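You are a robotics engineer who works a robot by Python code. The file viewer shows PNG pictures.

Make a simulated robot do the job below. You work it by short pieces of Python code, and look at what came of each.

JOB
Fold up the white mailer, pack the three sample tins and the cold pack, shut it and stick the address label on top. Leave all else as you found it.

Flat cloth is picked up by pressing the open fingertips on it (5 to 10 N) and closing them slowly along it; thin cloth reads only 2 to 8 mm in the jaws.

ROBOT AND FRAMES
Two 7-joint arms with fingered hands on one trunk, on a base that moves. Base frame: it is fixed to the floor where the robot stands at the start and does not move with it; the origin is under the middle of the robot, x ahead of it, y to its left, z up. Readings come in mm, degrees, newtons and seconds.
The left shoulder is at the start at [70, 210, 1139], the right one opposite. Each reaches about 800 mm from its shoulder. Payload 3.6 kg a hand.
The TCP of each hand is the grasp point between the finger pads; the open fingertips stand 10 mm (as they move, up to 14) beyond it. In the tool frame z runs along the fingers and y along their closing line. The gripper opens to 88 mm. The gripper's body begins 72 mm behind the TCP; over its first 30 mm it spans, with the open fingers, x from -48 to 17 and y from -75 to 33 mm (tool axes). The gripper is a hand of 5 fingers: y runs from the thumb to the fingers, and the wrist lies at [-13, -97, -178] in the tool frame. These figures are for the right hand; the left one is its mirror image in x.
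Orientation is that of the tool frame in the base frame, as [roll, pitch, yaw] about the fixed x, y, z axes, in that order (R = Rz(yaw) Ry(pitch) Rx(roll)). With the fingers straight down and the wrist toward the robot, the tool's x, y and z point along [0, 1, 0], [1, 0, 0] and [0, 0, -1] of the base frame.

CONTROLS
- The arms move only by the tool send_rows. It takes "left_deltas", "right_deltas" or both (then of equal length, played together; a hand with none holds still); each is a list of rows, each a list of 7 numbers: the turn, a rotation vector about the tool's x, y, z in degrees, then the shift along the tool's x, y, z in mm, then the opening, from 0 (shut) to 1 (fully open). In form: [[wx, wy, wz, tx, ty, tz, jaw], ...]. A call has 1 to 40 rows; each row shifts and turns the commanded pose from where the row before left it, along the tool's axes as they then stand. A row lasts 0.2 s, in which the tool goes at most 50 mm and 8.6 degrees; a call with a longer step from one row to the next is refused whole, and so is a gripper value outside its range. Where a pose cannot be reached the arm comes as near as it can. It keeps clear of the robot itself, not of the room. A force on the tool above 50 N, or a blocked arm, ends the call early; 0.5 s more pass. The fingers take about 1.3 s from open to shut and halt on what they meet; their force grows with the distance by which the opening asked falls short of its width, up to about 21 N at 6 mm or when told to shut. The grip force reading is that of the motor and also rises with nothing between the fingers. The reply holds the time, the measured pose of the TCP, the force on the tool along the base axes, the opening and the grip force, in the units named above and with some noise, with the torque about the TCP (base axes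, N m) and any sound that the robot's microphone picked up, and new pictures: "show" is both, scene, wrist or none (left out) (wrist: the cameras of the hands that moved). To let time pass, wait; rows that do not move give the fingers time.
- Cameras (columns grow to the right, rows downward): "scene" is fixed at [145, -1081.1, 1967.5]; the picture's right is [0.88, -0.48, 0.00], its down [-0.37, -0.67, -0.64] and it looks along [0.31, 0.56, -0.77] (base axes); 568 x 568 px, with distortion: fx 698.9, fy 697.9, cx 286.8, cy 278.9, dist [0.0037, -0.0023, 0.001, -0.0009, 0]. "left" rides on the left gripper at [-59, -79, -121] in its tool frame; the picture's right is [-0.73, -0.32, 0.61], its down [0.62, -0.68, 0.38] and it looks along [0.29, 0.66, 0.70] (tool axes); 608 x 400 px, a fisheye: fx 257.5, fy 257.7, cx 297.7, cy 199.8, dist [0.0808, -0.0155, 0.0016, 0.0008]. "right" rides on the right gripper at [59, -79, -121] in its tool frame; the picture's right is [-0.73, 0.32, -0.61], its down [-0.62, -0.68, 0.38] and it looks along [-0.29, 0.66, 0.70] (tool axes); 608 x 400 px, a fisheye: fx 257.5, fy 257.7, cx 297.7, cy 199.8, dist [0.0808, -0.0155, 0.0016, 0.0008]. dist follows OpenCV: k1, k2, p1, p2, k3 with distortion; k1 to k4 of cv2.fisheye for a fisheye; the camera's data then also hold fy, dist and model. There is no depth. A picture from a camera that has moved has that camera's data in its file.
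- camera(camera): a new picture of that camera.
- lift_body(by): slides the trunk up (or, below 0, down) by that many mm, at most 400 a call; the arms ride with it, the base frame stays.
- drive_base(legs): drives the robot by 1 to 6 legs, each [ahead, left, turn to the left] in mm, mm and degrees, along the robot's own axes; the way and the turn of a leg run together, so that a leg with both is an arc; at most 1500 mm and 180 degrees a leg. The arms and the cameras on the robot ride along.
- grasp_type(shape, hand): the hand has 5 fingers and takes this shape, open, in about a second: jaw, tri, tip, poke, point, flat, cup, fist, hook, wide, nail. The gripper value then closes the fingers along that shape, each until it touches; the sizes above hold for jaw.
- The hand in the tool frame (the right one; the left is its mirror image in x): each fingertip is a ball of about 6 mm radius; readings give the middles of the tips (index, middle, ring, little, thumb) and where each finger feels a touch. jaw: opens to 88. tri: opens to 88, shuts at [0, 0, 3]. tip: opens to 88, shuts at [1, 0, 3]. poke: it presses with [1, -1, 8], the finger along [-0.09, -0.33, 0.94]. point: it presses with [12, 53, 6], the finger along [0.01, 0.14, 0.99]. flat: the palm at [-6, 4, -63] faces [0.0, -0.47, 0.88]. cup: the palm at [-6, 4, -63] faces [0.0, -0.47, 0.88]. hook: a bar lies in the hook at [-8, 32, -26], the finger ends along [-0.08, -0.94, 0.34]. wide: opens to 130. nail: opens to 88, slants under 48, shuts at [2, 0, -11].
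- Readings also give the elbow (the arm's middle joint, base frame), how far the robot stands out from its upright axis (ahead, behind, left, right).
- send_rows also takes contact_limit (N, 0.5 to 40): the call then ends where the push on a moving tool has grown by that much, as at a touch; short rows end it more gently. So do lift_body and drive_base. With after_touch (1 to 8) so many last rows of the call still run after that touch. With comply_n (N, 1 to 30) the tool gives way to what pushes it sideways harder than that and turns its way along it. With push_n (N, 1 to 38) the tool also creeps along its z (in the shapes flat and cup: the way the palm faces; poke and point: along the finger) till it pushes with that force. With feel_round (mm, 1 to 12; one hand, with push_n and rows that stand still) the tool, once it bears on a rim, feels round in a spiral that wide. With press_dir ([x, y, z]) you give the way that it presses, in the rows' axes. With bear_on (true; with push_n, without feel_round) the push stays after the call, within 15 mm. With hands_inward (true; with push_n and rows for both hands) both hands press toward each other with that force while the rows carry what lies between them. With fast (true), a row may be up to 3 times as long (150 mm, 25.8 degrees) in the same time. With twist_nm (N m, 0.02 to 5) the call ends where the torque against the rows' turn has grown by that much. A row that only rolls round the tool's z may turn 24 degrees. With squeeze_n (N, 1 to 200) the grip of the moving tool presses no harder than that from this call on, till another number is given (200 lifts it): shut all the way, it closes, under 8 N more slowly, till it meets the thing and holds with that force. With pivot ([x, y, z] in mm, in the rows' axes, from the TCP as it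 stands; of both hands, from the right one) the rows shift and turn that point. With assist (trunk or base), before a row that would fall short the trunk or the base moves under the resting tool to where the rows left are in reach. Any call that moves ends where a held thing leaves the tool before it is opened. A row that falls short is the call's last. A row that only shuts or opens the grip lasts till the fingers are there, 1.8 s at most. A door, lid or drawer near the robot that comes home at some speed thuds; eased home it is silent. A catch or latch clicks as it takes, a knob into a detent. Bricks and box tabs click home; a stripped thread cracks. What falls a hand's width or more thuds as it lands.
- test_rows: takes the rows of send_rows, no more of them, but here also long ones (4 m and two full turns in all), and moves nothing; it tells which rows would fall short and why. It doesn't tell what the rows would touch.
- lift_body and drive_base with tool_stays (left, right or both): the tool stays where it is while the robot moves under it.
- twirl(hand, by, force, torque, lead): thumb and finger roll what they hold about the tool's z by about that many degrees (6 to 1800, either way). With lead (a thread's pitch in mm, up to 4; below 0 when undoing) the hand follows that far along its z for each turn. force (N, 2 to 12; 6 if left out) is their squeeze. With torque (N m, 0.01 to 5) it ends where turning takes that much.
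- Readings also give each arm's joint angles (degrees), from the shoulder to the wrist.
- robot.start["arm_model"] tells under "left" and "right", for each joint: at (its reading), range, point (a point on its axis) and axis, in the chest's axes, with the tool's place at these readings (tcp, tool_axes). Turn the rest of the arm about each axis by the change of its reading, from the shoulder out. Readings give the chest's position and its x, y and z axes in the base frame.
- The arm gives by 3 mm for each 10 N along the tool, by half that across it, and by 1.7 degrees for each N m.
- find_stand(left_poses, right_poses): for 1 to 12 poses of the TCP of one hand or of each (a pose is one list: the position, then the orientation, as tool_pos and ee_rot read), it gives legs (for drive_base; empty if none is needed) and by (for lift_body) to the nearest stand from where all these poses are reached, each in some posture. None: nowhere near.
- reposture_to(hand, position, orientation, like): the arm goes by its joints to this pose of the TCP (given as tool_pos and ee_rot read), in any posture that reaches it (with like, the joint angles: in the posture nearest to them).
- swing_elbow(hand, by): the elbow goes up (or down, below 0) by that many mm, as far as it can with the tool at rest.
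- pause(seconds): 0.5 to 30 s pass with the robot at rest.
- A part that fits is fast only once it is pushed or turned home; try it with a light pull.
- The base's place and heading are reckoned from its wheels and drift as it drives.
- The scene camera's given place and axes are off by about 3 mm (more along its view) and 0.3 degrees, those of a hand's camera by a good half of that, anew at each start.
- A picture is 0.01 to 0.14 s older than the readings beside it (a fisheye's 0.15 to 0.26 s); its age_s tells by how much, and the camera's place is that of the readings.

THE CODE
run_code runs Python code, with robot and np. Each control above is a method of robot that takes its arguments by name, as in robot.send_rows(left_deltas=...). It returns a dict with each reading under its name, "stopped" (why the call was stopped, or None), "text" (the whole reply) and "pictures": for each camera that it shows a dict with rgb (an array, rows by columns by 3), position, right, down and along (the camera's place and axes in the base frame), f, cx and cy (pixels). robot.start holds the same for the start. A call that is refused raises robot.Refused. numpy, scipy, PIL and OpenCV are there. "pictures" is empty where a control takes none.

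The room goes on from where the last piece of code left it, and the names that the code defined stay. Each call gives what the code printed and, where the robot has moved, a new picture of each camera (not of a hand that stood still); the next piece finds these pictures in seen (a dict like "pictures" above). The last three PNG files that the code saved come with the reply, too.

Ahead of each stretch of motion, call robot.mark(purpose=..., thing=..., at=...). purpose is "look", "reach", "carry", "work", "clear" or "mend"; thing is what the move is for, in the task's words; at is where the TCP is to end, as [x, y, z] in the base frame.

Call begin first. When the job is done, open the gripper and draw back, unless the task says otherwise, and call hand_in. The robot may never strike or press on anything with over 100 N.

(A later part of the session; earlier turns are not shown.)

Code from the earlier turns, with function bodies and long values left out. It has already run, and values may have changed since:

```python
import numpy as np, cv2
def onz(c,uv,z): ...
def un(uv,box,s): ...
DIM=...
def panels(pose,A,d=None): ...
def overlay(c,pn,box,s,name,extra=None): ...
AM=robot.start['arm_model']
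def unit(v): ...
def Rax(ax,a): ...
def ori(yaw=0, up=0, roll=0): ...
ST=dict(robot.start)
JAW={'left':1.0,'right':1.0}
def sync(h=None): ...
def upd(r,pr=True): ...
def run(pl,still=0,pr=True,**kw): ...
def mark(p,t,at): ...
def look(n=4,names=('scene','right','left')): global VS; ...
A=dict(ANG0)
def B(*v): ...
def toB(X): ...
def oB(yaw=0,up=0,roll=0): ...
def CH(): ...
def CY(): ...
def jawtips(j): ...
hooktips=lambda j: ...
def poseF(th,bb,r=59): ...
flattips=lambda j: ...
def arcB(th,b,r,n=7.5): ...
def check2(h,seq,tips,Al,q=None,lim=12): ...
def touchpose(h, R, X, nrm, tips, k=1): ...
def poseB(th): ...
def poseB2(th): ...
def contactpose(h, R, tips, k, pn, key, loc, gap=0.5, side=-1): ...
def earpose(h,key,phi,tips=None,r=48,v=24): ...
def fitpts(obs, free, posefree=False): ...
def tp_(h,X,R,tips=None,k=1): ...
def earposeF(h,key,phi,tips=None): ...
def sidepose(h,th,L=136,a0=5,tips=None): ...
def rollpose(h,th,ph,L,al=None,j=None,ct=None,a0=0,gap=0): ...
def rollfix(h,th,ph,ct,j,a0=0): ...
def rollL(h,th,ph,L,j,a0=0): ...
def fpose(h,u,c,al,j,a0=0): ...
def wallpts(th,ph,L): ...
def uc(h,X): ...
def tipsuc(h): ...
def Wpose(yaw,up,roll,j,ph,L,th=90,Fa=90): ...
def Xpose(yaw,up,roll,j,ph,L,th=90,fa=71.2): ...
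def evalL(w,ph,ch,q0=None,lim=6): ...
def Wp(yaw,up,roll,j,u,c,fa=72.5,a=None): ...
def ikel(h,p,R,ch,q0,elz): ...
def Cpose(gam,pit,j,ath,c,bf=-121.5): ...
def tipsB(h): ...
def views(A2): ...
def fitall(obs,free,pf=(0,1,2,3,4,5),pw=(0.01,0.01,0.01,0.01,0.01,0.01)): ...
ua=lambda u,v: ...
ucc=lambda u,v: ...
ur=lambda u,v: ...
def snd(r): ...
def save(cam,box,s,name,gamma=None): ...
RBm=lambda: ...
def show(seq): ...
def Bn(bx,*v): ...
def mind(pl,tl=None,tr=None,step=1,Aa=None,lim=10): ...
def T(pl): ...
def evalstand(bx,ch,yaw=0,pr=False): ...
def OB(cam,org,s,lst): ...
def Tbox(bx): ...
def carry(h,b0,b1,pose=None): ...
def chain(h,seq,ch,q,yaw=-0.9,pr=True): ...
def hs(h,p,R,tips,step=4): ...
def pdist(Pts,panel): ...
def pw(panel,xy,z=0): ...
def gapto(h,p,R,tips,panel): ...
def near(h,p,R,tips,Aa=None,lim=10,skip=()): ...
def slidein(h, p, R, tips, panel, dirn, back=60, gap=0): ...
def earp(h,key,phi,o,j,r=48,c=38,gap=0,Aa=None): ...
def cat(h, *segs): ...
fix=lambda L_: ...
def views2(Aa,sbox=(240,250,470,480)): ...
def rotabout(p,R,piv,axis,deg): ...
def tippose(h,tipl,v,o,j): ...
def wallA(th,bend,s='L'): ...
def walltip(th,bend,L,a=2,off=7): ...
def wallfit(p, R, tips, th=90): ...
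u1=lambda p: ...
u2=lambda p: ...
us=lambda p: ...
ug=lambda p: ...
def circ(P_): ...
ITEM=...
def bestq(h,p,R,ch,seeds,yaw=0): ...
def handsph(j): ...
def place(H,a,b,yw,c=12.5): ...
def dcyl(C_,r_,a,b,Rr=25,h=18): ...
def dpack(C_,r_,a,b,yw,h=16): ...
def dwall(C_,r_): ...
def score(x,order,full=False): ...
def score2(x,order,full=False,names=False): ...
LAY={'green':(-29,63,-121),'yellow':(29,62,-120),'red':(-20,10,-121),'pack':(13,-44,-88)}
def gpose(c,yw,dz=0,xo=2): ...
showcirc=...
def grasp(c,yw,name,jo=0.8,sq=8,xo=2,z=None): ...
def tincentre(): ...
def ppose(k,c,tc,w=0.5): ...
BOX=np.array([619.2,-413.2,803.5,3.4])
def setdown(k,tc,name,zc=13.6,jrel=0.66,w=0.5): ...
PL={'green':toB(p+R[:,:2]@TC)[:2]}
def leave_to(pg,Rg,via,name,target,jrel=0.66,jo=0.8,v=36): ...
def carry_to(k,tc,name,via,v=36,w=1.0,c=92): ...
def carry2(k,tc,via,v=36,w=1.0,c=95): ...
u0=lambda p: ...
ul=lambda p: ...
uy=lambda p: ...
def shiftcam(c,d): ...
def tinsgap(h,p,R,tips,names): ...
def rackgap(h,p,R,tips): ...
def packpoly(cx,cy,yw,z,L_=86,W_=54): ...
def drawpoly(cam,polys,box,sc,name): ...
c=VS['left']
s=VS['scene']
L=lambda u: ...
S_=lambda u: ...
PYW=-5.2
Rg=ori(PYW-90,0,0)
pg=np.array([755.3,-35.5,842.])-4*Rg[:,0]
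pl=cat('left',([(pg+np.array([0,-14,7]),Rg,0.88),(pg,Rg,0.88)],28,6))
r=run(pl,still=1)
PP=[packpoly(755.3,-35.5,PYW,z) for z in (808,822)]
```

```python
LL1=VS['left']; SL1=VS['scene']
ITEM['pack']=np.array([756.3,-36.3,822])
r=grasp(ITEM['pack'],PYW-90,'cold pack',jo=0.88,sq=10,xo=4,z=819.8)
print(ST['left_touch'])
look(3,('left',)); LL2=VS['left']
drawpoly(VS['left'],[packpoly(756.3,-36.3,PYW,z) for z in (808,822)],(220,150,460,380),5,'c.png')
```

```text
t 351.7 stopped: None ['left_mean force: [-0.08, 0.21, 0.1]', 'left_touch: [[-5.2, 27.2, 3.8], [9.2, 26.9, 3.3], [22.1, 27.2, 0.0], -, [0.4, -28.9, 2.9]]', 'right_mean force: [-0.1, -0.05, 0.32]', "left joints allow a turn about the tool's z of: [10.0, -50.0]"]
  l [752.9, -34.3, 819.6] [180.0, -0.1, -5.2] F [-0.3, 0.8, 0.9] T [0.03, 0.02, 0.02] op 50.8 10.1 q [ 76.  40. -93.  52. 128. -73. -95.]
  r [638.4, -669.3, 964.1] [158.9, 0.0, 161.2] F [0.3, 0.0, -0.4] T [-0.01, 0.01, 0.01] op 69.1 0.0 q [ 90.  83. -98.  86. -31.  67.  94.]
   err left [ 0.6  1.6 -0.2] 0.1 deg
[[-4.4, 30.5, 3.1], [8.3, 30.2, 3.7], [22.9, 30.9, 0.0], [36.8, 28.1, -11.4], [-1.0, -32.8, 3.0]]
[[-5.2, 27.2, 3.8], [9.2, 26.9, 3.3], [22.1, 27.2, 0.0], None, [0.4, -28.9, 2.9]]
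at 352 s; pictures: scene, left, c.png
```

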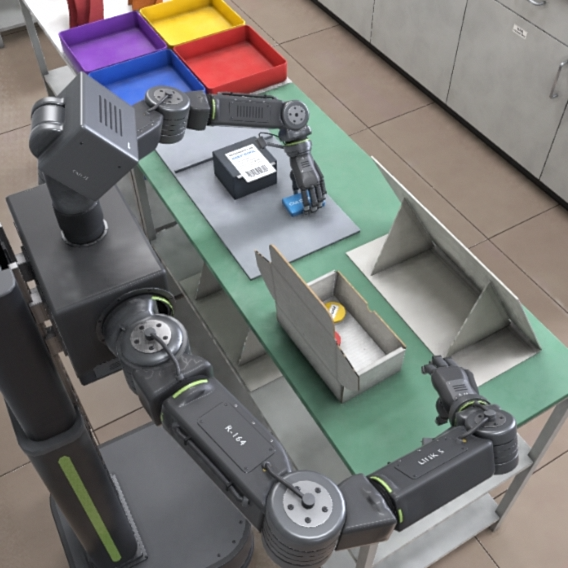

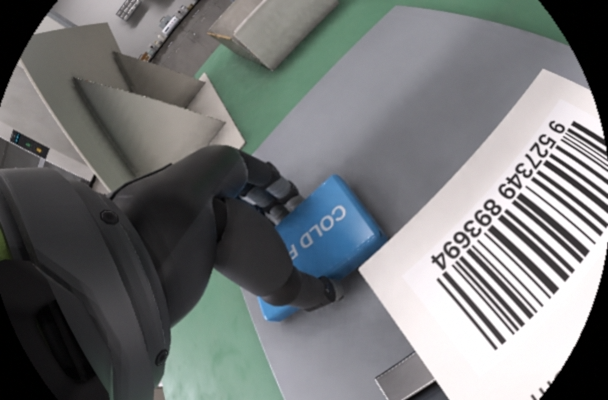

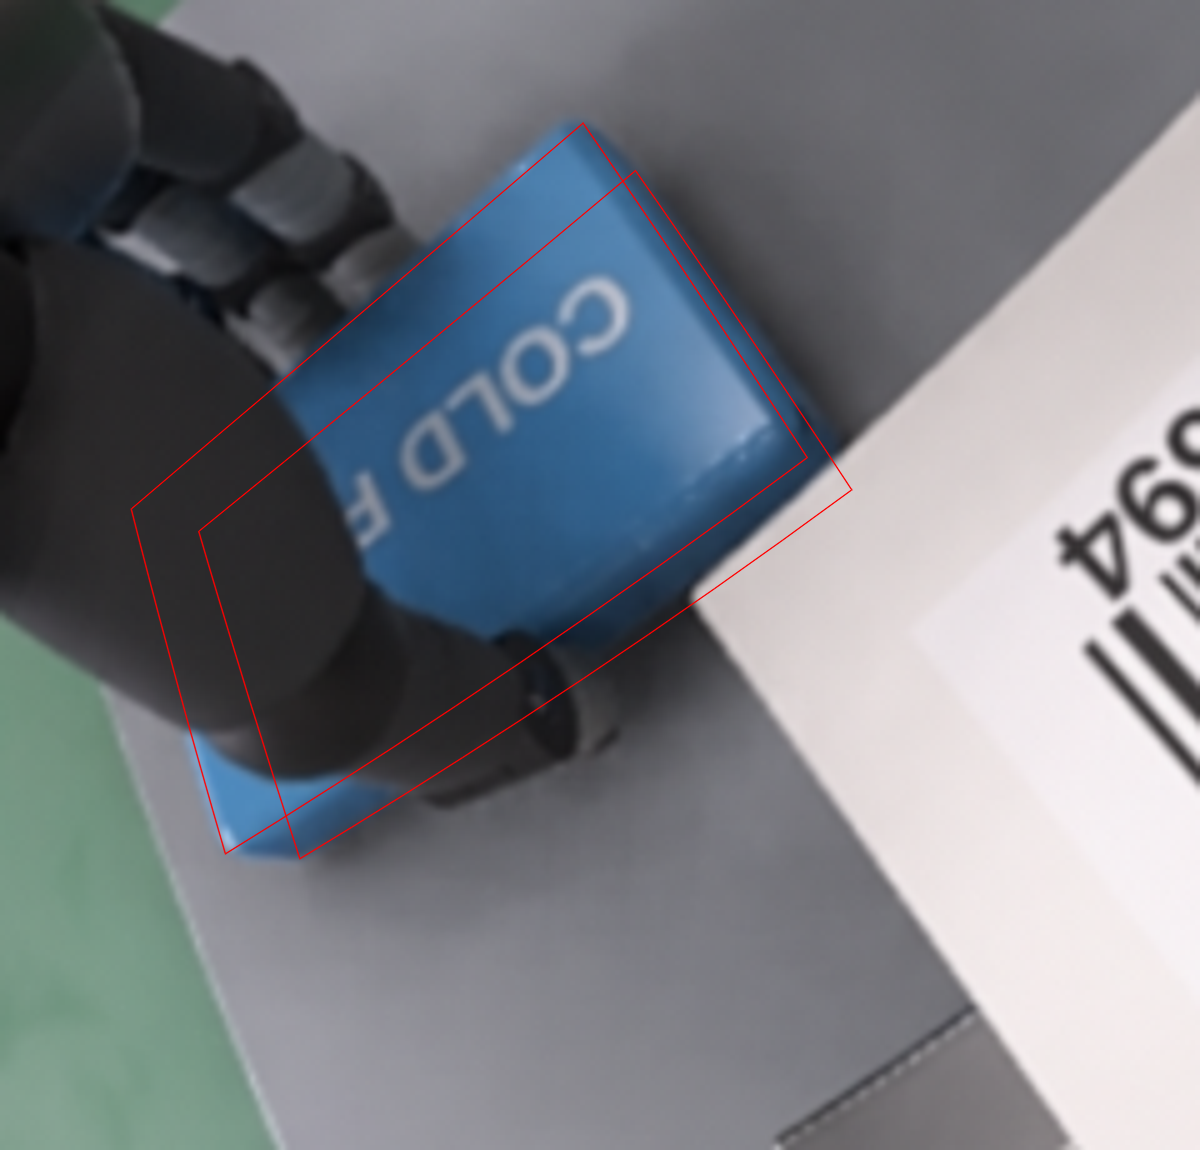

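```python
TC=np.array([3.6,-0.3]); LAY['pack']=(13,-46.5,-90)
pe,Re=ppose('pack',11,TC,1.0)
print(toB(pe),near('left',pe,Re,jawtips(0.72),lim=16)); tinsgap('left',pe,Re,jawtips(0.72),['red','yellow'])
print(near('left',pe+[0,0,80],Re,jawtips(0.6),lim=20))
via=[(np.array([751,-40,850.]),ori(-95,0,0),0.0),(np.array([722,-120,895.]),ori(-94,0,0),0.0),(np.array([665,-260,918.]),ori(-91,0,0),0.0),(B(16,20,108),oB(-90,0,0),0.0)]
pl=carry2('pack',TC,via,v=40,c=88)
print(len(pl['left']),T(pl),[rackgap('left',e[0],e[1],jawtips(0.6)) for e in pl['left']])
for e in pl['left']: print(np.round(toB(e[0])))
q=chain('left',pl['left'][::3]+pl['left'][-1:]+[(pe,Re)],CH(),ST['left_joint angles'],yaw=CY())
```

```text
[  9.4 -46.8  11. ] ['base-t4 1', 'F-palm 15', 'lid-cam 8', 'eFR-f1 6', 'oR-f1 9', 'iR-f1 2', 'table-t4 4']
red t4 -1.2
yellow t4 42.9
['lid-cam 17', 'tuck-cam 15']
test 15 rows: every row is in reach
left fingertips at the last pose, as now bent (base frame): [[629.0, -491.0, 889.0], [643.0, -490.0, 889.0], [656.0, -489.0, 892.0], [669.0, -485.0, 903.0], [629.0, -427.0, 889.0]]
15 True ['f3 166', 'f3 153', 'f3 131', 'f3 114', 'palm 99', 'palm 94', 'flange 94', 'wrist 90', 'wrist 91', 'wrist 100', 'wrist 113', 'wrist 122', 'wrist 125', 'wrist 126', 'wrist 126']
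[158. 369.  29.]
[155. 360.  55.]
[143. 331.  75.]
[129. 299.  88.]
[114. 267.  97.]
[ 97. 234. 105.]
[ 81. 202. 111.]
[ 65. 168. 114.]
[ 51. 133. 114.]
[ 38.  99. 113.]
[ 26.  64. 111.]
[ 17.  28. 109.]
[ 13.  -9. 102.]
[ 10. -35.  93.]
[  9. -47.  88.]
[753. -36. 833.] [ 80.  41. -98.  53. 131. -72. -94.] e0 m9 [ 495.   95. 1093.]
[ 727. -107.  891.] [ 86.  45. -97.  75. 126. -66. -74.] e0 m15 [ 486.  112. 1122.]
[ 685. -207.  914.] [ 86.  41. -94.  92. 115. -57. -50.] e0 m24 [ 498.   97. 1124.]
[ 648. -312.  917.] [ 85.  30. -93.  98. 101. -52. -26.] e0 m29 [ 527.   45. 1118.]
[ 629. -421.  905.] [ 84.  13. -93.  91.  90. -49. -10.] e0 m32 [ 551.  -45. 1107.]
[ 628. -460.  892.] [ 81.   6. -92.  84.  87. -49. -10.] e0 m29 [ 552.  -83. 1093.]
[ 628. -460.  814.] [ 70.   4. -91.  78.  80. -47. -15.] e0 m27 [ 536.  -90. 1035.]
at 352 s; pictures: scene
```

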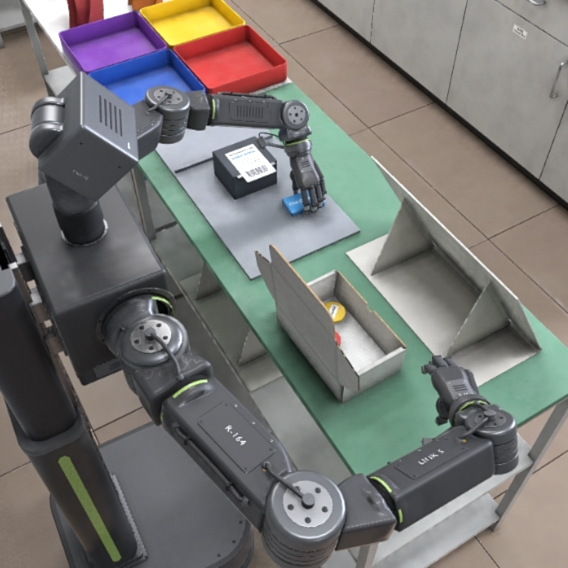

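```python
LAY['pack']=(15,-46,-92)
pe,Re=ppose('pack',11,TC,1.0)
print(toB(pe),near('left',pe,Re,jawtips(0.69),lim=16)); tinsgap('left',pe,Re,jawtips(0.69),['red','yellow'])
via=[(np.array([751,-40,850.]),ori(-95,0,0),0.0),(np.array([722,-120,895.]),ori(-94,0,0),0.0),(np.array([665,-260,918.]),ori(-92,0,0),0.0),(B(18,20,108),oB(-92,0,0),0.0)]
pl=carry2('pack',TC,via,v=40,c=88)
assert T(pl)
mark('carry','cold pack',pl['left'][-1][0])
r=run(pl,still=1)
look(3,('left','right'))
overlay(VS['left'],panels(BOX,A),(0,0,608,400),2,'c.png')
showcirc(VS['left'],[B(*PL[k],18.9) for k in PL],'a.png',box=(200,100,600,400),s=3)
overlay(VS['right'],panels(BOX,A),(100,50,350,270),4,'b.png')
```

```text
[ 11.4 -46.2  11. ] ['base-t4 1', 'F-palm 13', 'lid-cam 13', 'eFR-f1 7', 'oR-f1 10', 'iR-f1 3', 'table-t4 4']
red t4 1.9
yellow t4 42.6
test 15 rows: every row is in reach
left fingertips at the last pose, as now bent (base frame): [[629.0, -490.0, 889.0], [643.0, -489.0, 889.0], [657.0, -489.0, 892.0], [670.0, -486.0, 903.0], [632.0, -426.0, 889.0]]
t 355.2 stopped: None ['left_touch: [[-6.1, 27.1, 2.6], [9.1, 27.3, 2.6], [23.0, 27.5, 0.6], -, [1.7, -29.6, 3.8]]', "left joints allow a turn about the tool's z of: [50.0, -10.0]"]
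  l [632.0, -460.4, 892.5] [-179.9, 0.1, 1.4] F [0.2, -0.1, -1.0] T [0.01, -0.02, -0.01] op 50.7 10.0 q [  93.    4. -106.   82.  106.  -38.  -17.]
  r [638.4, -669.5, 964.1] [158.9, 0.0, 161.2] F [0.5, -0.1, -0.6] T [0.0, -0.01, 0.03] op 69.1 0.0 q [ 91.  83. -99.  86. -31.  67.  95.]
   err left [ 1.7 -1.6  1. ] 0.1 deg
at 355 s; pictures: scene, left, c.png, a.png, b.png
```

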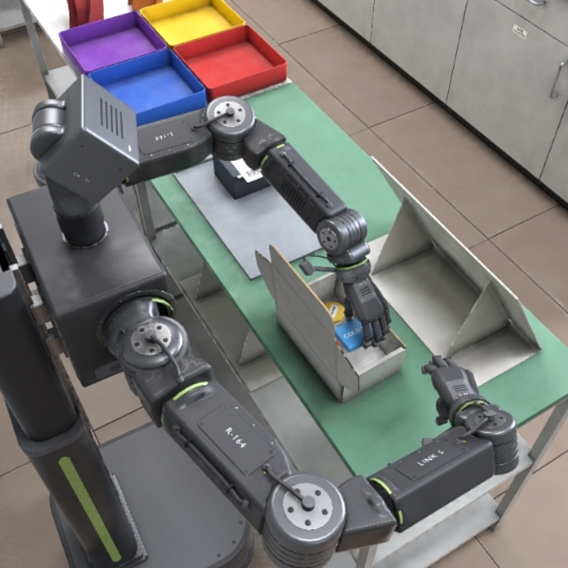

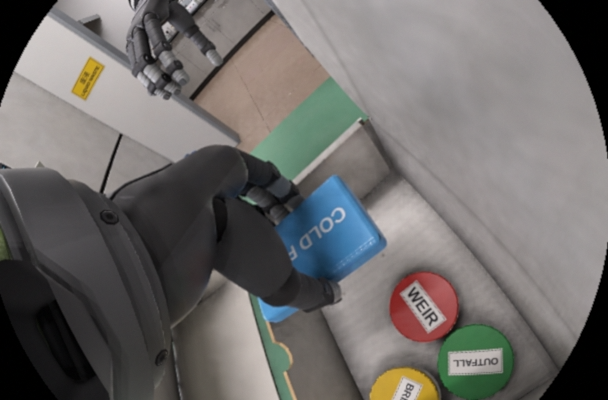

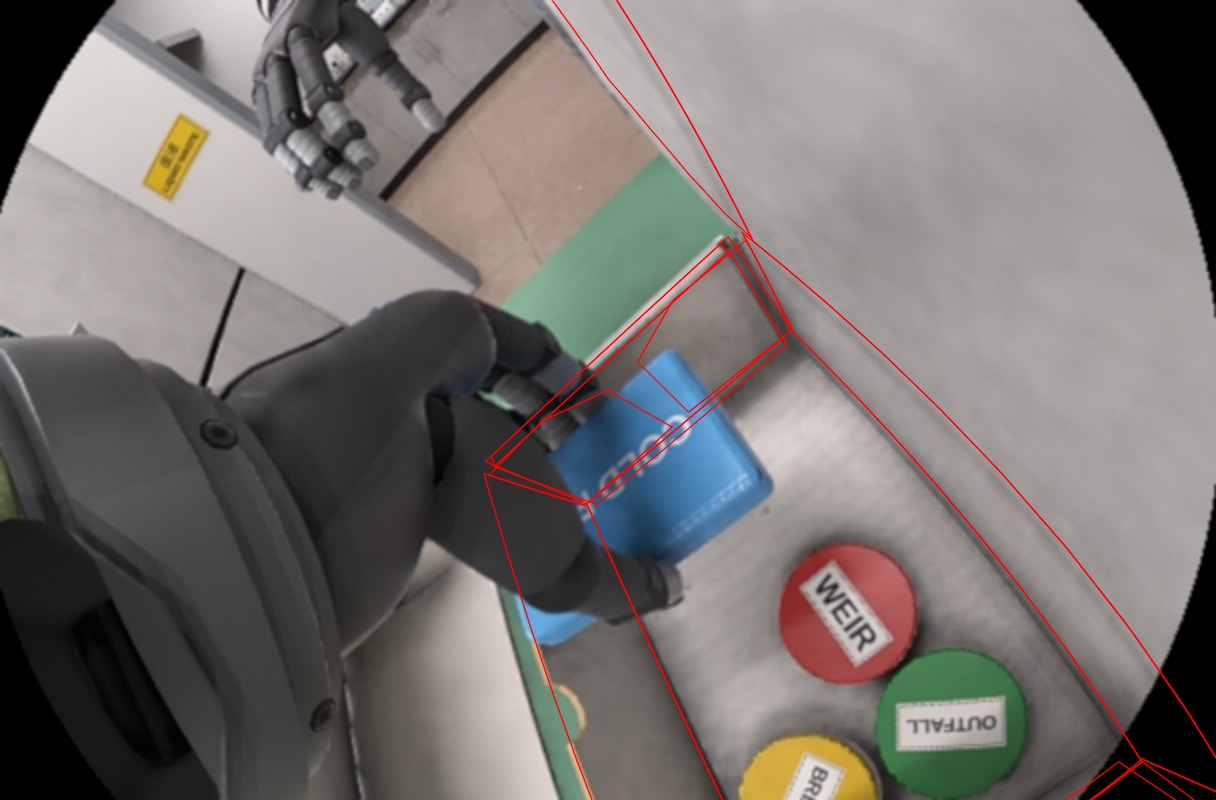

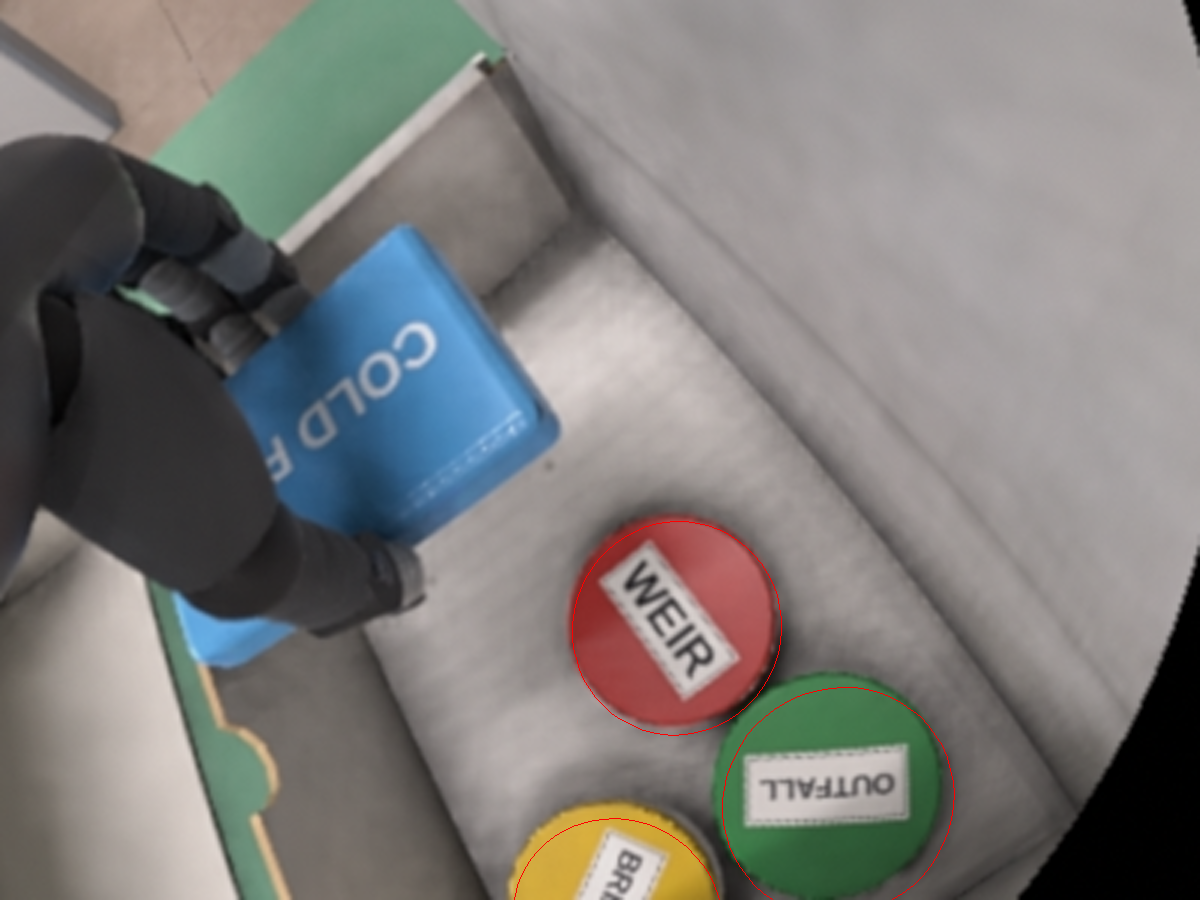

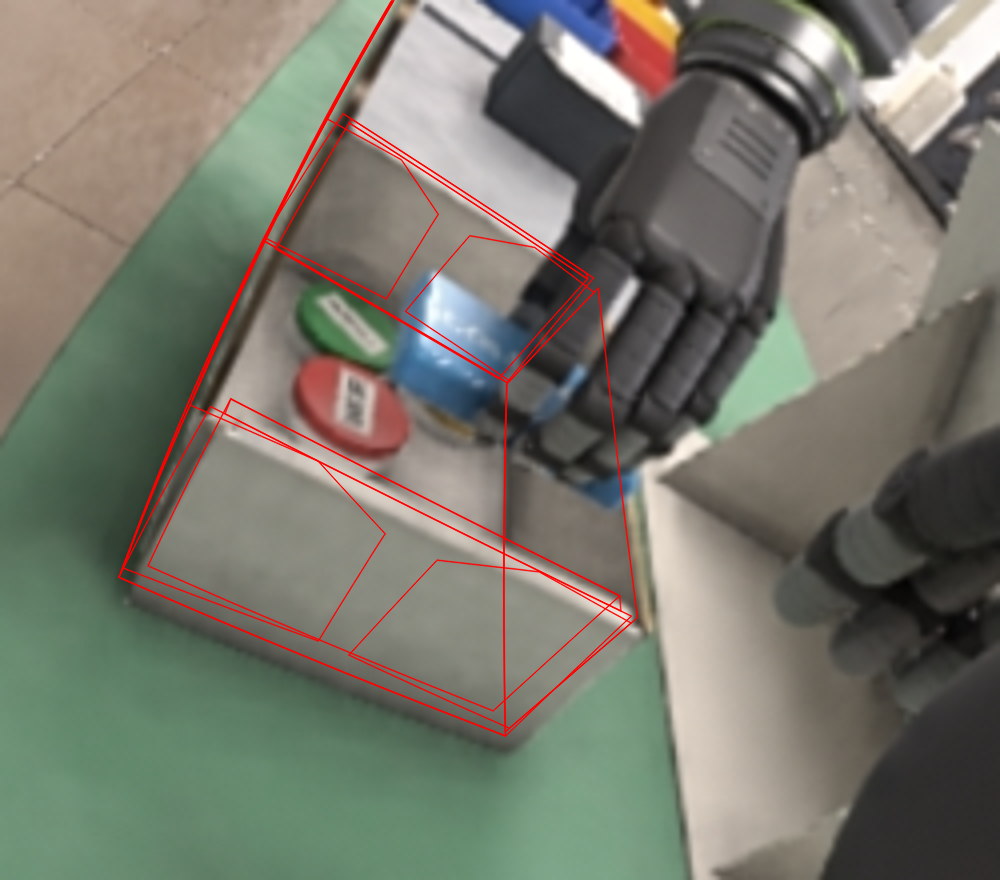

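```python
BOX[:3]=B(1,-2.5,0); PL['red']=np.array([-16.3,11.0])
LAY['pack']=(14.5,-45.5,-92)
r=setdown('pack',TC,'cold pack',zc=11,jrel=0.69,w=1.0)
look(3,('left',))
```

```text
['base-t4 1', 'eFR-f1 8', 'iR-f1 4', 'table-t4 4']
t 357.1 stopped: None ['left_touch: [[-4.9, 28.2, 3.3], [8.8, 27.4, 3.1], [23.4, 27.3, 0.7], -, [0.7, -28.0, 2.9]]', "left joints allow a turn about the tool's z of: [50.0, 0.0]"]
  l [631.8, -459.4, 813.8] [179.8, -0.2, 1.3] F [0.2, 0.0, 1.9] T [0.03, -0.01, -0.01] op 50.4 10.4 q [  84.    2. -110.   77.  101.  -33.  -21.]
  r [638.1, -669.6, 964.2] [158.9, 0.1, 161.1] F [0.0, 0.7, -0.2] T [-0.01, 0.02, 0.01] op 69.1 0.3 q [ 91.  83. -99.  86. -31.  67.  94.]
   err left [ 0.9  1.4 -0.7] 0.3 deg
t 358.3 stopped: None ['left_mean force: [-0.36, -0.2, 1.08]', 'right_mean force: [-0.16, 0.0, -0.21]', "left joints allow a turn about the tool's z of: [50.0, 0.0]"]
  l [635.1, -458.3, 812.7] [179.8, -0.1, 1.3] F [0.7, -1.1, 0.4] T [0.0, 0.03, 0.0] op 61.1 0.1 q [  84.    2. -110.   77.  101.  -33.  -21.]
  r [638.4, -669.7, 964.0] [158.9, 0.0, 161.2] F [0.1, -0.6, 0.6] T [0.03, 0.02, 0.02] op 69.1 0.1 q [ 91.  83. -99.  86. -31.  67.  95.]
   err left [ 4.2  2.5 -1.8] 0.2 deg
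[]
None
at 358 s; pictures: scene, left
```

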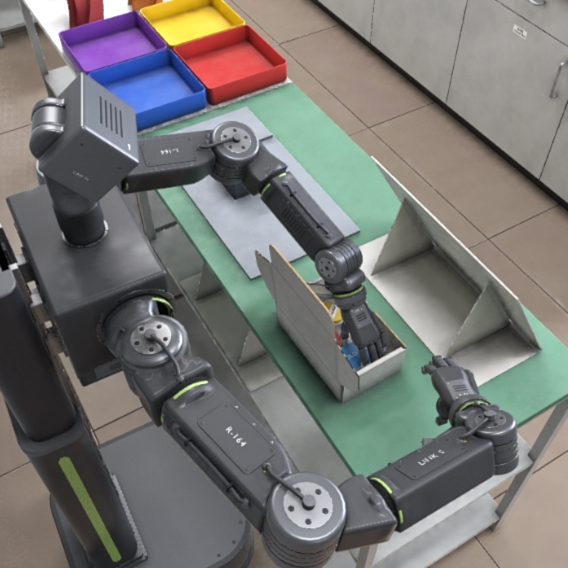

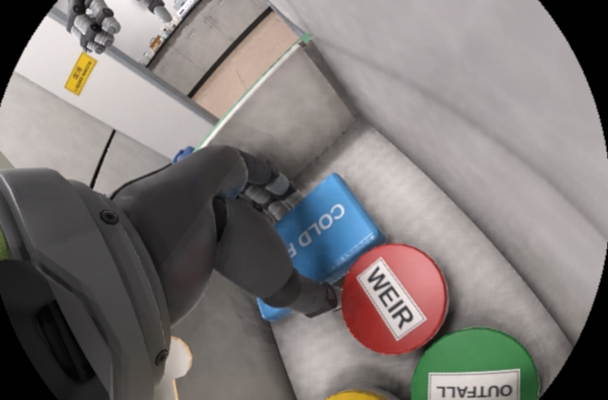

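```python
fv=np.array([0,0.88,0.47]);fv/=np.linalg.norm(fv); nv=np.array([0,-fv[2],fv[1]])
for nm in ['FLAT','FL2','TIPL','MCP','FL','TIPS']:
    v=globals()[nm]; print(nm,v)
for nm in ['FLAT','FL2','MCP']:
    v=np.array(globals()[nm],float); print(nm,np.round(np.c_[v[:,0],v@fv,v@nv+57.3],1).tolist())
for k,v in {'palm':[-6,4,-63],'wrist':[-13,-97,-178],'cam':[59,-79,-121],'thumbbase':[3,-18,-76]}.items():
    v=np.array(v,float); print(k,v[0],round(v@fv,1),round(v@nv+57.3,1))
print(AM['left']['range'],AM['right']['range'])
print(ST['trunk travel left (down, up)'],ST['stands out'],ST['robot x, y, heading'])
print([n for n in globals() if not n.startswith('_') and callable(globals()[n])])
```

```text
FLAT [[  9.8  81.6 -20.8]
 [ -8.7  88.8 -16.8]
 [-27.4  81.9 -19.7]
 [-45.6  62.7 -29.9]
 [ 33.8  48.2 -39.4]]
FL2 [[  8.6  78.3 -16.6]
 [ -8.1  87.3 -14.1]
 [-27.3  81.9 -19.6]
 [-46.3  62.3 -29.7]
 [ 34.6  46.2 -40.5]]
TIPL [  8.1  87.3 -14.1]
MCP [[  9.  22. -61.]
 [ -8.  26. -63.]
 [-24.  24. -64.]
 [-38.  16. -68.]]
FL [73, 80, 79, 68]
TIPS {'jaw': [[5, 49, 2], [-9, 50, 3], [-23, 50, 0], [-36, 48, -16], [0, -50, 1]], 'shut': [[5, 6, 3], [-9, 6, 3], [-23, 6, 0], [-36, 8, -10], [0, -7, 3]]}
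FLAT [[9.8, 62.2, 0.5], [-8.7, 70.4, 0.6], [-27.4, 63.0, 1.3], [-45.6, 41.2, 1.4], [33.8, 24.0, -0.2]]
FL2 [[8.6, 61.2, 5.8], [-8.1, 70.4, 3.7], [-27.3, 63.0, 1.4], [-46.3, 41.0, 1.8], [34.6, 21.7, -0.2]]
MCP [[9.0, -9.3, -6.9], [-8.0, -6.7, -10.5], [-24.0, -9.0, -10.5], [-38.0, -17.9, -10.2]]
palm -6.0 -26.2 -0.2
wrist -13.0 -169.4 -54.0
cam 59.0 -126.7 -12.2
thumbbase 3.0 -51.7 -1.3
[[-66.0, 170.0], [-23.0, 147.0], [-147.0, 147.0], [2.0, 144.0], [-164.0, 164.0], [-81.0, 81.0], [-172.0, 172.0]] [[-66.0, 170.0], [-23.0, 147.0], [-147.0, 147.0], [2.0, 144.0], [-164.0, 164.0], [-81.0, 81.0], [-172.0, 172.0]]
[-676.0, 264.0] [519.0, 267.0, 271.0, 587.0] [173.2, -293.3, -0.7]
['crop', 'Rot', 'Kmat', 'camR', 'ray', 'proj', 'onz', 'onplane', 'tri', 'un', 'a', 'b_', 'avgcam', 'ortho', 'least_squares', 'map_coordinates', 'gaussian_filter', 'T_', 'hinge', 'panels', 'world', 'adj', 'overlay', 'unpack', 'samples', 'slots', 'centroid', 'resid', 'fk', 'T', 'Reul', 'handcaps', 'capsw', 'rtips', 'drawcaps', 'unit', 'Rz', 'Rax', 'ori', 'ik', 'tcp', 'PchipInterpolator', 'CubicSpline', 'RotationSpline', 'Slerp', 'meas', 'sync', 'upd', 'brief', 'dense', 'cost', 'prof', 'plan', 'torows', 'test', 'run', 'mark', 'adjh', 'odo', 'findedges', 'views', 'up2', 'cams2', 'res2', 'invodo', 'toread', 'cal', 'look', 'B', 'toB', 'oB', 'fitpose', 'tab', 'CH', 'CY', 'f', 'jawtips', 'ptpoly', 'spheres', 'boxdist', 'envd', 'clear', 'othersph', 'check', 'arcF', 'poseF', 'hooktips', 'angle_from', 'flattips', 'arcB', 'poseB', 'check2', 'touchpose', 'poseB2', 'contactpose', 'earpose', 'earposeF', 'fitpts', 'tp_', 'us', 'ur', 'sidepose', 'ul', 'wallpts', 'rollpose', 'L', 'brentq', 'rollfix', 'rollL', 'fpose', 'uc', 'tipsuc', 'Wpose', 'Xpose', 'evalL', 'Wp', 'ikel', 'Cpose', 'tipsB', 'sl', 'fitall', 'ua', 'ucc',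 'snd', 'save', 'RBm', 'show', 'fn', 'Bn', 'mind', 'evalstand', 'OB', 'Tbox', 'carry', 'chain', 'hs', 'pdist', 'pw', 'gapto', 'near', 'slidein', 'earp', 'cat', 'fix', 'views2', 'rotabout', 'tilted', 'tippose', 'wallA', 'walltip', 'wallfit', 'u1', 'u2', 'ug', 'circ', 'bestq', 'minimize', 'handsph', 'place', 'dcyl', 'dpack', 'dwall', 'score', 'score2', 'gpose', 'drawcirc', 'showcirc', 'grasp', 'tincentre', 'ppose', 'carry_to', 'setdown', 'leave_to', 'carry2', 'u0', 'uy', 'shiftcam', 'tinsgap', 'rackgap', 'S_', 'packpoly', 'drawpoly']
at 358 s; pictures: none, as the robot has not moved
```

```python
L1,L2=133.7,66.1
def tipET(E,t):
    E=np.radians(E);t=np.radians(t); return np.array([L1*np.cos(E)+L2*np.cos(E-t),L1*np.sin(E)+L2*np.sin(E-t)])
def simfold(path,mu,err,E0=95.,t0=0.,nsub=500,verbose=False):
    # path rows: (E,tau,tilt_eff,lift) ; all cases at once (vectorised)
    mu=np.array(mu,float);err=np.array(err,float);n=len(mu)
    P=np.array([tipET(e[0],e[1])+np.array([0,e[3]]) for e in path]);TH=np.radians([e[2] for e in path])
    E=np.full(n,np.radians(E0));t=np.zeros(n)+np.radians(t0);Er=E.copy();tr=t.copy();ft=np.zeros(n);uo=None
    k0,k1=250/0.611,240/0.611;out=[];kc=2.0
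    for i in range(len(path)-1):
        for s_ in np.linspace(0,1,nsub,endpoint=False):
            p=P[i]*(1-s_)+P[i+1]*s_+err;th=TH[i]*(1-s_)+TH[i+1]*s_
            tv=np.array([np.cos(th),-np.sin(th)]);nn=np.array([-np.sin(th),-np.cos(th)])
            for _ in range(6):
                c1,s1,c2,s2=np.cos(E),np.sin(E),np.cos(E-t),np.sin(E-t)
                Tp=np.c_[L1*c1+L2*c2,L1*s1+L2*s2];d=Tp-p;u=d@tv;pen=np.maximum(-(d@nn),0)*(u<22)
                N=kc*pen
                if uo is not None: ft=np.clip(ft-kc*(u-uo),-mu*N,mu*N)
                uo=u;F=N[:,None]*nn+ft[:,None]*tv
                QE=F[:,0]*(-Tp[:,1])+F[:,1]*Tp[:,0];Qt=F[:,0]*(L2*s2)-F[:,1]*(L2*c2)
                Er=np.clip(Er,E-0.611,E+0.611);tr=np.clip(tr,t-0.611,t+0.611)
                E=E+(QE-k0*(E-Er))*1.0e-5;t=t+(Qt-k1*(t-tr))*4e-5
        out.append(np.c_[np.degrees(E),np.degrees(t),u,F])
    return np.array(out)
cases=[(m,e) for m in (0.25,0.4,0.8) for e in ((0,0),(3,3),(-3,-3))]
mus=[c_[0] for c_ in cases];errs=[c_[1] for c_ in cases]
pathA=[(97,0,-35,8),(95,0,-35,0),(90,2,-32,0),(84,5,-25,-1),(83,15,-10,-1),(85,30,3,0),(86,45,13,0),(86,60,20,0),(86,75,25,0),(86,90,28,0)]
o=simfold(pathA,mus,errs)
np.set_printoptions(linewidth=200,suppress=True)
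for j_,c_ in enumerate(cases): print(c_,' | '.join('%.0f %.0f u%.0f'%tuple(r_[:3]) for r_ in o[:,j_]))
print(np.round(o[:,3,3:],1).tolist())
```

```text
(0.25, (0, 0)) 95 0 u0 | 90 2 u-0 | 84 5 u1 | 80 8 u2 | 81 18 u2 | 83 38 u2 | 84 56 u2 | 85 72 u2 | 85 88 u2
(0.25, (3, 3)) 95 0 u-4 | 90 2 u-6 | 84 4 u-5 | 81 6 u-5 | 80 11 u-5 | 82 30 u-5 | 84 51 u-5 | 85 68 u-5 | 86 84 u-5
(0.25, (-3, -3)) 95 0 u5 | 90 2 u5 | 83 5 u7 | 79 9 u11 | 80 23 u13 | 82 43 u12 | 83 61 u12 | 83 76 u12 | 82 91 u12
(0.4, (0, 0)) 95 0 u0 | 90 2 u-0 | 84 5 u1 | 81 8 u1 | 81 19 u1 | 84 38 u1 | 85 56 u0 | 85 73 u0 | 86 88 u0
(0.4, (3, 3)) 95 0 u-4 | 90 2 u-6 | 84 4 u-5 | 81 6 u-6 | 80 12 u-5 | 83 30 u-6 | 85 51 u-6 | 86 68 u-6 | 87 84 u-6
(0.4, (-3, -3)) 95 0 u5 | 90 2 u5 | 83 5 u7 | 81 11 u8 | 82 26 u7 | 84 45 u7 | 85 61 u7 | 85 77 u7 | 84 92 u7
(0.8, (0, 0)) 95 0 u0 | 90 2 u-0 | 84 5 u0 | 81 9 u0 | 82 19 u0 | 84 38 u0 | 85 56 u-0 | 85 73 u-0 | 86 88 u-0
(0.8, (3, 3)) 95 0 u-4 | 90 2 u-6 | 84 4 u-5 | 81 6 u-6 | 80 12 u-5 | 83 30 u-6 | 85 51 u-6 | 86 68 u-6 | 87 84 u-6
(0.8, (-3, -3)) 95 0 u5 | 90 2 u5 | 84 7 u5 | 82 14 u5 | 83 27 u5 | 85 45 u4 | 86 62 u4 | 85 77 u4 | 85 92 u4
[[0.0, 0.0], [0.2, -0.2], [0.2, -1.6], [-0.3, -3.8], [-1.3, -6.8], [-2.0, -7.4], [-1.7, -5.1], [-1.6, -4.1], [-1.6, -3.6]]
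at 358 s; pictures: none, as the robot has not moved
```

```python
def edgeP(E,dl,s=83,g=1,d=63.3):
    E=np.radians(E);dl=np.radians(dl)
    return np.array([s*np.cos(E)+d*np.sin(dl)*np.sin(E),g*(104.5+d*np.cos(dl)),s*np.sin(E)-d*np.sin(dl)*np.cos(E)])
def simclap(path,mu,errL,errR,fr=1.0,nsub=500):
    mu=np.array(mu,float);n=len(mu);ER={1:np.array(errL,float),-1:np.array(errR,float)}
    E=np.full(n,np.radians(95.));Er=E.copy();dl={g:np.zeros(n) for g in (1,-1)};dr={g:np.zeros(n) for g in (1,-1)};yb=np.zeros(n);xb=np.zeros(n)
    ft={g:np.zeros((n,3)) for g in (1,-1)};do={g:None for g in (1,-1)};kc=2.;out=[]
    for i in range(len(path)-1):
        for s_ in np.linspace(0,1,nsub,endpoint=False):
            e=np.array(path[i])*(1-s_)+np.array(path[i+1])*s_;ps=np.radians(e[2])
            HP={g:(edgeP(e[0],e[1],g=g),np.array([np.sin(ps),-g*np.cos(ps),0])) for g in (1,-1)}
            for _ in range(5):
                QE=0;FF=0;U={}
                for g in (1,-1):
                    p,nn=HP[g];p=p-nn*e[3]+ER[g];sd,cd=np.sin(dl[g]),np.cos(dl[g])
                    X=np.c_[83*np.cos(E)+63.3*sd*np.sin(E),g*(104.5+63.3*cd),83*np.sin(E)-63.3*sd*np.cos(E)]
                    d=X+np.c_[xb,yb,0*yb]-p;N=kc*np.maximum(-(d@nn),0)
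                    if do[g] is not None:
                        dd=d-do[g];f_=ft[g]-kc*dd;f_-=(f_@nn)[:,None]*nn;m_=np.linalg.norm(f_,axis=1)+1e-9;ft[g]=f_*np.minimum(1,mu*N/m_)[:,None]
                    do[g]=d;F=N[:,None]*nn+ft[g];FF=FF+F
                    QE=QE+F[:,0]*(-X[:,2])+F[:,2]*X[:,0]
                    Qd=63.3*(F[:,0]*cd*np.sin(E)-F[:,1]*g*sd-F[:,2]*cd*np.cos(E))
                    dr[g]=np.clip(dr[g],dl[g]-0.611,dl[g]+0.611);dl[g]=dl[g]+(Qd-246*(dl[g]-dr[g]))*3e-5
                    U[g]=d@np.array([np.cos(ps),g*np.sin(ps),0])
                Er=np.clip(Er,E-0.611,E+0.611);E=E+(QE-409*(E-Er))*1e-5
                h_=np.hypot(FF[:,0],FF[:,1])+1e-9;ex=np.maximum(h_-fr,0)*0.05;xb=xb+ex*FF[:,0]/h_;yb=yb+ex*FF[:,1]/h_
        out.append(np.c_[np.degrees(E),np.degrees(dl[1]),np.degrees(dl[-1]),U[1],U[-1],xb,yb])
    return np.array(out)
cs=[(m,eL,eR) for m in (0.25,0.6) for eL,eR in (((0,0,0),(0,0,0)),((0,3,0),(0,3,0)),((3,3,0),(-3,-3,0)),((-3,-3,0),(0,3,0)))]
pathB=[(95,0,32,10),(95,0,32,0),(90,6,28,0),(86,16,18,0),(85,30,8,0),(85,45,3,0),(85,60,0,0),(85,75,-3,0),(85,90,-6,0)]
o=simclap(pathB,[c_[0] for c_ in cs],[c_[1] for c_ in cs],[c_[2] for c_ in cs])
for j_,c_ in enumerate(cs): print(c_,' | '.join('%.0f %.0f %.0f u%.0f,%.0f'%tuple(r_[:5]) for r_ in o[1:,j_]),np.round(o[-1,j_,5:]))
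```

```text
(0.25, (0, 0, 0), (0, 0, 0)) 89 4 4 u-0,-0 | 85 13 13 u-0,-0 | 84 27 27 u-0,-0 | 85 43 43 u-0,-0 | 86 58 58 u-0,-0 | 86 74 74 u-1,-1 | 87 89 89 u-1,-1 [2. 0.]
(0.25, (0, 3, 0), (0, 3, 0)) 89 0 9 u-6,5 | 85 8 17 u-6,5 | 85 21 31 u-6,4 | 85 36 48 u-6,4 | 86 50 66 u-6,4 | 87 66 81 u-5,-0 | 89 81 96 u-4,-4 [ 2. -5.]
(0.25, (3, 3, 0), (-3, -3, 0)) 91 5 0 u-7,-6 | 85 11 7 u-7,-6 | 85 24 20 u-7,-6 | 86 41 36 u-7,-5 | 88 57 53 u-8,-4 | 89 72 69 u-8,-3 | 90 87 85 u-9,-3 [1. 1.]
(0.25, (-3, -3, 0), (0, 3, 0)) 88 5 7 u6,5 | 85 15 17 u6,5 | 85 30 32 u6,5 | 85 45 48 u6,5 | 85 61 63 u6,4 | 85 76 78 u5,3 | 85 91 93 u5,2 [ 2. -1.]
(0.6, (0, 0, 0), (0, 0, 0)) 89 4 4 u-0,-0 | 85 13 13 u-0,-0 | 85 27 27 u-0,-0 | 85 43 43 u-0,-0 | 85 58 58 u-0,-0 | 85 74 74 u-1,-1 | 85 89 89 u-1,-1 [0. 0.]
(0.6, (0, 3, 0), (0, 3, 0)) 89 3 6 u-3,2 | 85 11 15 u-3,1 | 85 25 29 u-3,1 | 85 40 45 u-3,1 | 85 55 62 u-3,1 | 85 69 78 u-3,0 | 86 85 93 u-2,-2 [-0. -1.]
(0.6, (3, 3, 0), (-3, -3, 0)) 91 5 0 u-7,-6 | 85 11 6 u-7,-6 | 85 24 19 u-7,-6 | 85 41 35 u-7,-6 | 85 59 51 u-7,-6 | 85 76 65 u-8,-6 | 86 91 79 u-10,-5 [-5.  7.]
(0.6, (-3, -3, 0), (0, 3, 0)) 90 7 8 u5,3 | 86 18 18 u5,2 | 85 31 31 u5,2 | 85 47 47 u4,1 | 85 62 62 u4,1 | 85 77 77 u4,1 | 85 92 92 u4,1 [1. 0.]
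at 358 s; pictures: none, as the robot has not moved
```

```python
def flatR(f,n):
    f=unit(np.array(f,float));n=np.array(n,float);n=unit(n-f*(n@f))
    y=fv[1]*f-fv[2]*n;z=fv[2]*f+fv[1]*n;return np.c_[np.cross(y,z),y,z]
def fref(h,x,f,n): return np.array([x if h=='right' else -x,0,0.])+f*fv+(n-57.3)*nv
def flatpose(h,Pb,fb,nb,ref=(-9,48,4.5)):
    R=RBm()@flatR(fb,nb); return B(Pb)-R@fref(h,*ref),R
def H0():
    b_=np.radians(A['B']);return np.array([-DIM['D']-DIM['Hb']*np.cos(b_),0,DIM['Hb']*np.sin(b_)])
def poseA(h,e,b=0):
    E,t,th,lift=e;tp=tipET(E,t);th=np.radians(th-7)
    return flatpose(h,H0()+[tp[0],b,tp[1]+lift],(np.cos(th),0,-np.sin(th)),(-np.sin(th),0,-np.cos(th)))
def poseC(h,e,pitch=0):
    E,dl,ps,off=e;g=1 if h=='left' else -1;ps0=np.radians(ps);p=H0()+edgeP(E,dl,g=g)-off*np.array([np.sin(ps0),-g*np.cos(ps0),0]);ps=np.radians(ps+7)
    Rp=Rax((0,1,0),pitch)
    return flatpose(h,p,Rp@np.array([np.cos(ps),g*np.sin(ps),0]),Rp@np.array([np.sin(ps),-g*np.cos(ps),0]))
def stand(x,b=0,yaw=3.4,z=1140): 
    p=B(0,b,0);t=(x-p[0])/np.cos(np.radians(3.4));p=B(t,b,0);return np.array([p[0]+3,p[1]+2,z]),yaw
qR=np.array(ST['right_joint angles']);qL=np.array(ST['left_joint angles'])
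seeds=[[6,40,-49,115,122,30,-3],[30,60,-60,100,40,30,40],[60,70,-90,90,-30,50,90],[20,30,-30,100,-60,-30,60],[0,40,-40,100,120,-40,-60],[30,50,-70,100,0,-30,0]]
for x,b,yw in [(-20,0,3.4),(-80,0,3.4),(-40,120,0)]:
    ch,yw=stand(x,b,yw);print('stand',np.round(ch))
    for h in ['right','left']:
        for nm,ps in [('A0',poseA(h,pathA[0])),('A9',poseA(h,pathA[-1])),('C0',poseC(h,pathB[0])),('C9',poseC(h,pathB[-1]))]:
            sc,q,el=bestq(h,*ps,ch,seeds,yaw=yw);print(' ',h,nm,np.round(ps[0]),round(sc),np.round(q),np.round(el))
```

```text
stand [ -17. -452. 1140.]
  right A0 [ 517. -413. 1011.] 28 [ 17.   5. -48. 115. -69. -52.  63.] [ 175. -659.  853.]
  right A9 [ 554. -411.  973.] 18 [ 112.   14. -117.   98.   61.  -63.   96.] [ 353. -691. 1241.]
  right C0 [ 532. -526.  968.] 25 [  5.   7. -30. 119. 123.  55. -37.] [ 116. -680.  837.]
  right C9 [ 569. -470.  962.] 35 [ 15.  19. -26. 109.   4. -24. 110.] [ 170. -741.  863.]
  left A0 [ 518. -431. 1011.] 28 [ 18.   5. -48. 114. -69. -53.  64.] [ 151. -226.  853.]
  left A9 [ 555. -429.  973.] 18 [ 112.   14. -117.   98.   61.  -63.   96.] [ 323. -174. 1241.]
  left C0 [ 520. -316.  968.] 25 [  5.   7. -31. 119. 123.  55. -37.] [  89. -212.  837.]
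  left C9 [ 563. -368.  962.] 35 [ 13.  15. -22. 109.  10. -25.  99.] [ 130. -164.  855.]
stand [ -77. -455. 1140.]
  right A0 [ 517. -413. 1011.] 29 [ 27.   6. -47. 103. -65. -52.  70.] [ 164. -663.  877.]
  right A9 [ 554. -411.  973.] 19 [ 104.   13. -111.   82.   61.  -62.   82.] [ 305. -683. 1204.]
  right C0 [ 532. -526.  968.] 29 [ 14.   6. -29. 107. 126.  52. -34.] [ 106. -674.  850.]
  right C9 [ 569. -470.  962.] 41 [ 25.  18. -29.  94.   9. -19. 109.] [ 159. -734.  884.]
  left A0 [ 518. -431. 1011.] 29 [  28.    6.  -48.  103.  115.   52. -109.] [ 140. -222.  878.]
  left A9 [ 555. -429.  973.] 25 [ 110.    9. -119.   81.   67.  -56.   86.] [ 271. -200. 1230.]
  left C0 [ 520. -316.  968.] 28 [ 14.   6. -29. 107. 126.  53. -34.] [  80. -219.  850.]
  left C9 [ 563. -368.  962.] 41 [ 26.  18. -29.  94.   8. -19. 109.] [ 125. -153.  883.]
stand [ -37. -333. 1140.]
  right A0 [ 517. -413. 1011.] 23 [  23.   28.  -47.  121.  124.   53. -105.] [ 162. -668.  890.]
  right A9 [ 554. -411.  973.] 19 [ 104.   32. -109.  103.   55.  -62.   80.] [ 300. -682. 1199.]
  right C0 [ 532. -526.  968.] 24 [ 10.  31. -29. 120. 139.  54. -25.] [ 105. -689.  879.]
  right C9 [ 569. -470.  962.] 42 [ 17.  31. -20. 102.  46. -16.  80.] [ 137. -691.  891.]
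  left A0 [ 518. -431. 1011.] 15 [ 27.  -8. -56.  94. -77. -62.  70.] [ 185. -189.  881.]
  left A9 [ 555. -429.  973.] 15 [ 108.   -3. -115.   77.   67.  -66.   94.] [ 325. -166. 1224.]
  left C0 [ 520. -316.  968.] 17 [ 11.  -6. -39. 105. 109.  62. -31.] [ 112. -173.  847.]
  left C9 [ 563. -368.  962.] 27 [ 19.   4. -31. 100. -18. -28. 119.] [ 153. -118.  857.]
at 358 s; pictures: none, as the robot has not moved
```

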